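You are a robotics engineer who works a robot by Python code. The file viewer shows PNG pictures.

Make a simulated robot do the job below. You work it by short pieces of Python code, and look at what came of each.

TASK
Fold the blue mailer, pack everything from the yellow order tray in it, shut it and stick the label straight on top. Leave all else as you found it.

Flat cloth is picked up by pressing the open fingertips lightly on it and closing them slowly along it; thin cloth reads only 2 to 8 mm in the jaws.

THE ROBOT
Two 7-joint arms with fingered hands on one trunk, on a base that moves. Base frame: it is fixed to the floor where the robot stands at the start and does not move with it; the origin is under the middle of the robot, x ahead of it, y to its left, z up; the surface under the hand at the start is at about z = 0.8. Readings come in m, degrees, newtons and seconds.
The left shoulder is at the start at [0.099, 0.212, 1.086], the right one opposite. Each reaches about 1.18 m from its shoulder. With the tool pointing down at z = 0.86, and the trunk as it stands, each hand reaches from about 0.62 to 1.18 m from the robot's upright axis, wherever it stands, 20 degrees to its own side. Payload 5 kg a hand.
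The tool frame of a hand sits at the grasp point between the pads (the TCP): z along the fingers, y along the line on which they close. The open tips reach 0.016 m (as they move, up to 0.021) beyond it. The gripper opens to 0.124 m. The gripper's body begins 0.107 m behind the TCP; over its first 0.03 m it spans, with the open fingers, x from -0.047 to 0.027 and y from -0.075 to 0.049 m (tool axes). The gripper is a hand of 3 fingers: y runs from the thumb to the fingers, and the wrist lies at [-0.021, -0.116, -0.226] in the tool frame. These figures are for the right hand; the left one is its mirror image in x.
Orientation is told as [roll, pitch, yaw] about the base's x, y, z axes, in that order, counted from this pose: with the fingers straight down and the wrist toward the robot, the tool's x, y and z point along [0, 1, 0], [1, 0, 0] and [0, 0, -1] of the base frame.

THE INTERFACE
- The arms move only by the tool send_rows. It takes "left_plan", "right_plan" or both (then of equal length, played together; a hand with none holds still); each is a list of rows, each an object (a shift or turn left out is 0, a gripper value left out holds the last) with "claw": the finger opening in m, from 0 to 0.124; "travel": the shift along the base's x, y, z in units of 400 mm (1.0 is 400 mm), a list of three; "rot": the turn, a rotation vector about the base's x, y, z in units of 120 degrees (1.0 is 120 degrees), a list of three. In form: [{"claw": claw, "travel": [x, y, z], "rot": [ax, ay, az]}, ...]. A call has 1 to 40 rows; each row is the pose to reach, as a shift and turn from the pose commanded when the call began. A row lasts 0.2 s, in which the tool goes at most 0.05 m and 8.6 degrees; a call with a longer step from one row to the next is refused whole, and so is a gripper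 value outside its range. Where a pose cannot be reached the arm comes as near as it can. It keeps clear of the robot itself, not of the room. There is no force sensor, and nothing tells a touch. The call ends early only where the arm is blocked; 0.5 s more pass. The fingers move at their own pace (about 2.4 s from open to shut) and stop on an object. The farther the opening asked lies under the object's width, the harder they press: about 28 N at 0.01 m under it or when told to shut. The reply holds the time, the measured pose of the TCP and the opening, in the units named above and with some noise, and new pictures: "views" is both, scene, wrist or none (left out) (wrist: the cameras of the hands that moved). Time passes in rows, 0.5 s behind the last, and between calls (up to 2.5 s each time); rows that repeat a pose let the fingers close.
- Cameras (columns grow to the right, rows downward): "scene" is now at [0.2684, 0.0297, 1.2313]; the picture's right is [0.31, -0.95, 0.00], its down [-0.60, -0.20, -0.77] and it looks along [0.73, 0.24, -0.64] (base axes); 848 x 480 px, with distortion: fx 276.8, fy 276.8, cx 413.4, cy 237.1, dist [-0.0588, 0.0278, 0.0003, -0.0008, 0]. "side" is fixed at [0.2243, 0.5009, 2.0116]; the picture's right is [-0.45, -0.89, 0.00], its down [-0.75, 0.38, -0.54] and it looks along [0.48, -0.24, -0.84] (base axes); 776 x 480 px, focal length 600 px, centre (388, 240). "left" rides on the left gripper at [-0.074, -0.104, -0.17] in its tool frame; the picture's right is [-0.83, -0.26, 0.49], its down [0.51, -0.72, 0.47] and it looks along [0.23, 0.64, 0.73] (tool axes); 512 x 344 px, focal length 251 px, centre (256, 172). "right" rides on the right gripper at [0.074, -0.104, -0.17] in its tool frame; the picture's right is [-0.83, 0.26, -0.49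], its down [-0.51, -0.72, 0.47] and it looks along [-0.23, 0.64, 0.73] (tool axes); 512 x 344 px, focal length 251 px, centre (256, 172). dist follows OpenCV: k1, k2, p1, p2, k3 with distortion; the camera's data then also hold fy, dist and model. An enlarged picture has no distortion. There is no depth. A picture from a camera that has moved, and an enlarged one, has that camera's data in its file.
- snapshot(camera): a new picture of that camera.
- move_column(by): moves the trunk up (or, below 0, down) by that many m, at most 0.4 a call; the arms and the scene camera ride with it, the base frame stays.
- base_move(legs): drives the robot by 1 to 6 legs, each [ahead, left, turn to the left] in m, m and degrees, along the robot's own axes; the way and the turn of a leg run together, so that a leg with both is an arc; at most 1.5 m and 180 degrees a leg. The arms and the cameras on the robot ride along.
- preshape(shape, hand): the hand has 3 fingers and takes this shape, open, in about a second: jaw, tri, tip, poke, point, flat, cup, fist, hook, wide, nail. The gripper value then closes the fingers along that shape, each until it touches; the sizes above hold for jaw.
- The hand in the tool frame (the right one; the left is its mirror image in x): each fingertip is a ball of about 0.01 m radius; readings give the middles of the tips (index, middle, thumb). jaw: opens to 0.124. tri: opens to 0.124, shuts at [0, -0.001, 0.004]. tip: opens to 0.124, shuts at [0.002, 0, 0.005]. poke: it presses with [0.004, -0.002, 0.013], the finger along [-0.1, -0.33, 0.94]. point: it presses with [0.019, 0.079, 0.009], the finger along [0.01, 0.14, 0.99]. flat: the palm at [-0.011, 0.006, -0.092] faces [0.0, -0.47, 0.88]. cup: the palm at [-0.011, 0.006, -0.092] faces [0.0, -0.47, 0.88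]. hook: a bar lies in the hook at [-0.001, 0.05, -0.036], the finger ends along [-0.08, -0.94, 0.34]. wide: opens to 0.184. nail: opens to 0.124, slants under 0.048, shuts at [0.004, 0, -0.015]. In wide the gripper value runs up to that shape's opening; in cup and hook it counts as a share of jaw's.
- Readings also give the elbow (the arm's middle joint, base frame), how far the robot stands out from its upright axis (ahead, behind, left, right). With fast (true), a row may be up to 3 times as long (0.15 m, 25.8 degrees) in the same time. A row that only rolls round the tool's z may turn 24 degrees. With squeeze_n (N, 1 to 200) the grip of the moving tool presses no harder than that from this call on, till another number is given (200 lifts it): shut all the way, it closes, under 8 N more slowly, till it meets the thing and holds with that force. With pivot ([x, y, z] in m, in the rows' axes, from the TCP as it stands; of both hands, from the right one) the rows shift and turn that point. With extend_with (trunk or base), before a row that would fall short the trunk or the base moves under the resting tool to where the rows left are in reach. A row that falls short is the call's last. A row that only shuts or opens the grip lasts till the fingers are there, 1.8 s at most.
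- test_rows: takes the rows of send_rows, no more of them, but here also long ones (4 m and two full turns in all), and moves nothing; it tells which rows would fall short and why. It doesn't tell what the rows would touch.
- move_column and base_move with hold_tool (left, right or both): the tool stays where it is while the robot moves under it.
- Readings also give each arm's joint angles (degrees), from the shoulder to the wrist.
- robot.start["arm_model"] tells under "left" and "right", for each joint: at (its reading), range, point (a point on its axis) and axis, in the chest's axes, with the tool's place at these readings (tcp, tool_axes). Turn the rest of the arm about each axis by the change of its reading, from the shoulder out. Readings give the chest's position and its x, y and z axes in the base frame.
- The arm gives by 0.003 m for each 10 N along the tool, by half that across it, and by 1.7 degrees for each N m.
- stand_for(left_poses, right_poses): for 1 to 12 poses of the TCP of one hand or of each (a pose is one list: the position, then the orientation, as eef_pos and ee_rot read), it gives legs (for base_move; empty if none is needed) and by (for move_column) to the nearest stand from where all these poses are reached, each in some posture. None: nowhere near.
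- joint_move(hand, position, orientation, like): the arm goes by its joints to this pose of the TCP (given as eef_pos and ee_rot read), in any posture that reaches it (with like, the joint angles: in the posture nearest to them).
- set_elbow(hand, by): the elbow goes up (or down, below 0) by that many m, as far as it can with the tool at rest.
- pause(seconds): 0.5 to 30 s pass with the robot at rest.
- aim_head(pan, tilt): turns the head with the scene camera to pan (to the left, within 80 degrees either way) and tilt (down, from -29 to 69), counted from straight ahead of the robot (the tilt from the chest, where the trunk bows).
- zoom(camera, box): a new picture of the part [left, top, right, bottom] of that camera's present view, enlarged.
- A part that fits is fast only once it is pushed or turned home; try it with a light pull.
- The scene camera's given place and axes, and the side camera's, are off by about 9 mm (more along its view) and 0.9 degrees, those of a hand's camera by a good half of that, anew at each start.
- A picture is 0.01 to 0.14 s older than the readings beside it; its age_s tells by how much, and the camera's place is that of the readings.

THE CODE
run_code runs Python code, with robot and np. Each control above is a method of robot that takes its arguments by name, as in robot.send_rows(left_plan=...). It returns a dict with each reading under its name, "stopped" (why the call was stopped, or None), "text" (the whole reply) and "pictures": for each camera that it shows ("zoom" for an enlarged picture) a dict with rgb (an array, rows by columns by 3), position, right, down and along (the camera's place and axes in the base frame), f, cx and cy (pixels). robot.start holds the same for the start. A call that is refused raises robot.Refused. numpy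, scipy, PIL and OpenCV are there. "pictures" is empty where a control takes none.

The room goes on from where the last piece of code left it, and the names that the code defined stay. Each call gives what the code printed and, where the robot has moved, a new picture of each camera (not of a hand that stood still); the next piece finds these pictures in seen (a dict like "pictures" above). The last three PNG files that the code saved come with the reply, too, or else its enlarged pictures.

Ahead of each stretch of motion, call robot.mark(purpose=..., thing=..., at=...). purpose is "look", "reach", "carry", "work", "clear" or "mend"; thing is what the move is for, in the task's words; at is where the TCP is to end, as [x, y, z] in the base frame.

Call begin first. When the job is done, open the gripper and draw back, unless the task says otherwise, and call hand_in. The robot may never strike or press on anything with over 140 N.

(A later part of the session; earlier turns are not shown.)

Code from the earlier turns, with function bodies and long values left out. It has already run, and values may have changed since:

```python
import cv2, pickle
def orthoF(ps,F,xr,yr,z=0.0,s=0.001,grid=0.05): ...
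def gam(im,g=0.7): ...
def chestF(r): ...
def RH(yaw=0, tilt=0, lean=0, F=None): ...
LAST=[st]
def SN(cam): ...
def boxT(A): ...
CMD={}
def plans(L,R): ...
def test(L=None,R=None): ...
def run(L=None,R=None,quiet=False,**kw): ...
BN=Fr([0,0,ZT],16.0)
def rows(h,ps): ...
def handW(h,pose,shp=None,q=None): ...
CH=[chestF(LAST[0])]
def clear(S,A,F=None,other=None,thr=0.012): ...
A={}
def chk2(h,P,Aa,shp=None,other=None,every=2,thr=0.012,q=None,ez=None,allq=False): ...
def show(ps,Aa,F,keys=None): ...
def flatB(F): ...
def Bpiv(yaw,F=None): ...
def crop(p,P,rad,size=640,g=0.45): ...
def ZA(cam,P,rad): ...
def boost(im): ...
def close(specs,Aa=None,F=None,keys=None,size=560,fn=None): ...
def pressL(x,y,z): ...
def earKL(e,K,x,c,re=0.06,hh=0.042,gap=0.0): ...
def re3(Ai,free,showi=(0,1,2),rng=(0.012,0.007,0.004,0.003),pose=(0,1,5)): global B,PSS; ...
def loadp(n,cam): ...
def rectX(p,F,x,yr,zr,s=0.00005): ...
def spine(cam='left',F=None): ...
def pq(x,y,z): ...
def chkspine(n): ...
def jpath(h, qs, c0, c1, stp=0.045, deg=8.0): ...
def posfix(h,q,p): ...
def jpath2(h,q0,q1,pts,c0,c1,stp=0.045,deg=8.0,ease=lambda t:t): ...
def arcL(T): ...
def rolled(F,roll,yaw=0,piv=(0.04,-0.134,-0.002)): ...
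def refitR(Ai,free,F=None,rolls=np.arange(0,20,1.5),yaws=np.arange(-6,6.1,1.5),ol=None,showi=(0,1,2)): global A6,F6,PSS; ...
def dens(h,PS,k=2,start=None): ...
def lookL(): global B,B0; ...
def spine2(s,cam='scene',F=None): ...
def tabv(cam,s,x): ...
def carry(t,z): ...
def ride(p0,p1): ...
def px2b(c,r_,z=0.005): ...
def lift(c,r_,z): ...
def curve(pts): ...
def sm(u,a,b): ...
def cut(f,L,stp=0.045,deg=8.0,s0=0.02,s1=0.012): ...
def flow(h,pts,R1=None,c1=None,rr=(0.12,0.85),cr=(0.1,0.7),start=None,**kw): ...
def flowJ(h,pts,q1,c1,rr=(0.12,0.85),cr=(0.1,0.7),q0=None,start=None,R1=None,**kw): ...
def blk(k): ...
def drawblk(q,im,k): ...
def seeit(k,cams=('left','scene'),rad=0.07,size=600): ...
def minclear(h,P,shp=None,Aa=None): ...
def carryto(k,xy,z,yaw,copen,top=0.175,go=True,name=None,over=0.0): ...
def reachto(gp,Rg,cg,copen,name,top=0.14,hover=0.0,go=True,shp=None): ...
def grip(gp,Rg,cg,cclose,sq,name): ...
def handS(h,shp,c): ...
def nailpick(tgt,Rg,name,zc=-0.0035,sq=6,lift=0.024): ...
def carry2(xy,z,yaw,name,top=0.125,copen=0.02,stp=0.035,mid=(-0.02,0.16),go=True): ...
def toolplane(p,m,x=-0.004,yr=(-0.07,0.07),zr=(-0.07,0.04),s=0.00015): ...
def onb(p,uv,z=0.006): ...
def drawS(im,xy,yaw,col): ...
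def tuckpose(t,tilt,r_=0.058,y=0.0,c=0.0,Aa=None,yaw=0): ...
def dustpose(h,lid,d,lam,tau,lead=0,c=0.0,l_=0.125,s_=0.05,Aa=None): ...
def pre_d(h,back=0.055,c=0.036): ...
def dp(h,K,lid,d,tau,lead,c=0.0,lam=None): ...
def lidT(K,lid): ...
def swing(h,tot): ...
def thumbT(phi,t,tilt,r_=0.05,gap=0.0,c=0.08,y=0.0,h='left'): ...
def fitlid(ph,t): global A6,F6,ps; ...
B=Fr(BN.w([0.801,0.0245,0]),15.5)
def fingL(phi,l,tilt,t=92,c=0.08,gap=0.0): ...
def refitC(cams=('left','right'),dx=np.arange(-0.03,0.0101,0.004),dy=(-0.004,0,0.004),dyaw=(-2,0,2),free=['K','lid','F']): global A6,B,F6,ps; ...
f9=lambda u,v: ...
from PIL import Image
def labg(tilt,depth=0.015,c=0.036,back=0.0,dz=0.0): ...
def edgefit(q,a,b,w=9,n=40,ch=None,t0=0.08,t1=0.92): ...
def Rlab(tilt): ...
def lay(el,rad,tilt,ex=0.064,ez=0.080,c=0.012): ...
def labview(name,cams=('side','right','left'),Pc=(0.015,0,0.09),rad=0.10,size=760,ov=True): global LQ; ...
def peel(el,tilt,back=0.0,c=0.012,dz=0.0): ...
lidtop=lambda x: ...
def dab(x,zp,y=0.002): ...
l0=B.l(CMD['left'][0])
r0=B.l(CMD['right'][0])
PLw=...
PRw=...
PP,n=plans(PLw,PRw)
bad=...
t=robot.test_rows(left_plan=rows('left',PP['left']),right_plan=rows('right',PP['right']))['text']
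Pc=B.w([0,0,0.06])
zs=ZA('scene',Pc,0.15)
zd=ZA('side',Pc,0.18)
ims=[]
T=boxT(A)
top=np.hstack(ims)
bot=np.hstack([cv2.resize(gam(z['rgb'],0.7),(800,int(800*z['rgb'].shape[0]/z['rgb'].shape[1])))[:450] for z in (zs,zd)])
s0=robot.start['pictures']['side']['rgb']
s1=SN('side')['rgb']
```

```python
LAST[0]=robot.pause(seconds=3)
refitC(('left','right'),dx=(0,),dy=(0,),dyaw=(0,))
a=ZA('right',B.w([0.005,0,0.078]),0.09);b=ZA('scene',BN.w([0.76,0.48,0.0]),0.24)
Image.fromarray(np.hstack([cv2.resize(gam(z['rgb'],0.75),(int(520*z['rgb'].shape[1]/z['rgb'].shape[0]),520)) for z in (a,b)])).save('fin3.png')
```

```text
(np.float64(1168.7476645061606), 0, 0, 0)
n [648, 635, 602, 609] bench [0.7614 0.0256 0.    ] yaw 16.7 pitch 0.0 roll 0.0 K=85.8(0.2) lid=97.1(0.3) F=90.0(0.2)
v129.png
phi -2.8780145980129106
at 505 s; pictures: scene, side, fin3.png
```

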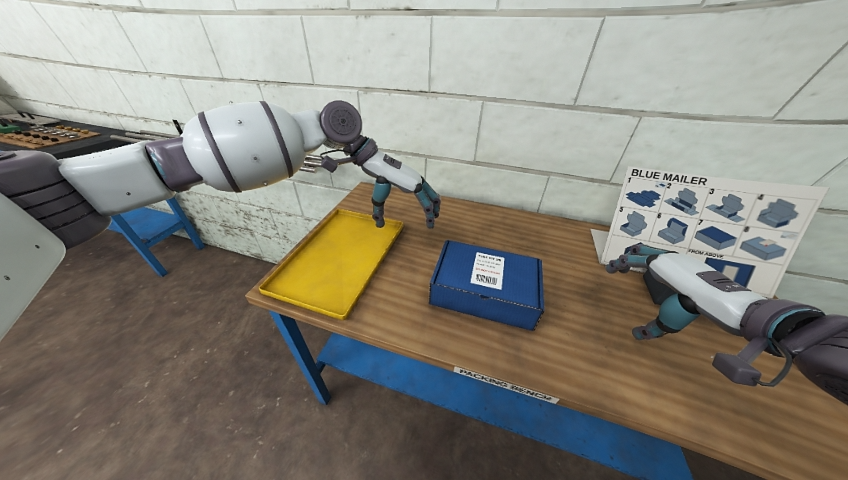

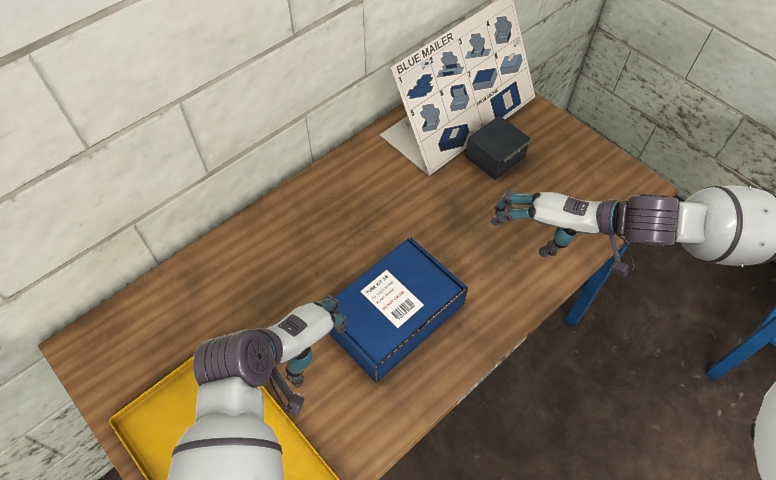

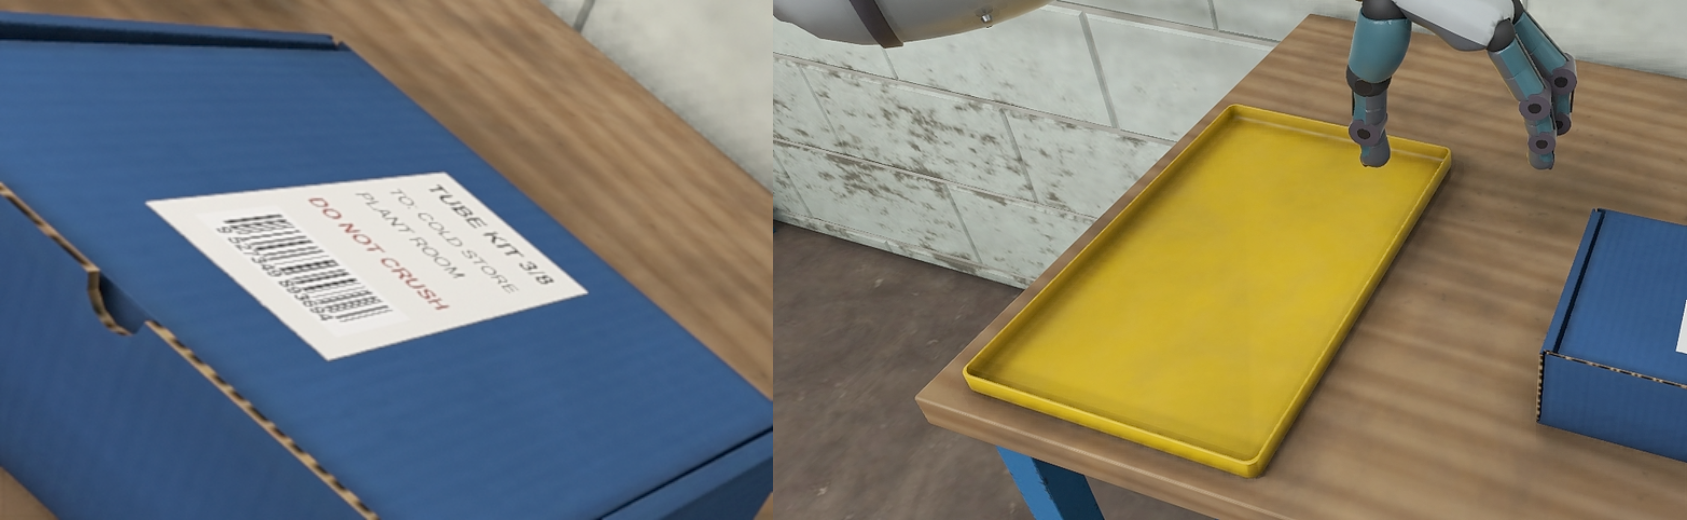

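Request:
hand_in()

```text
Handed in.
```

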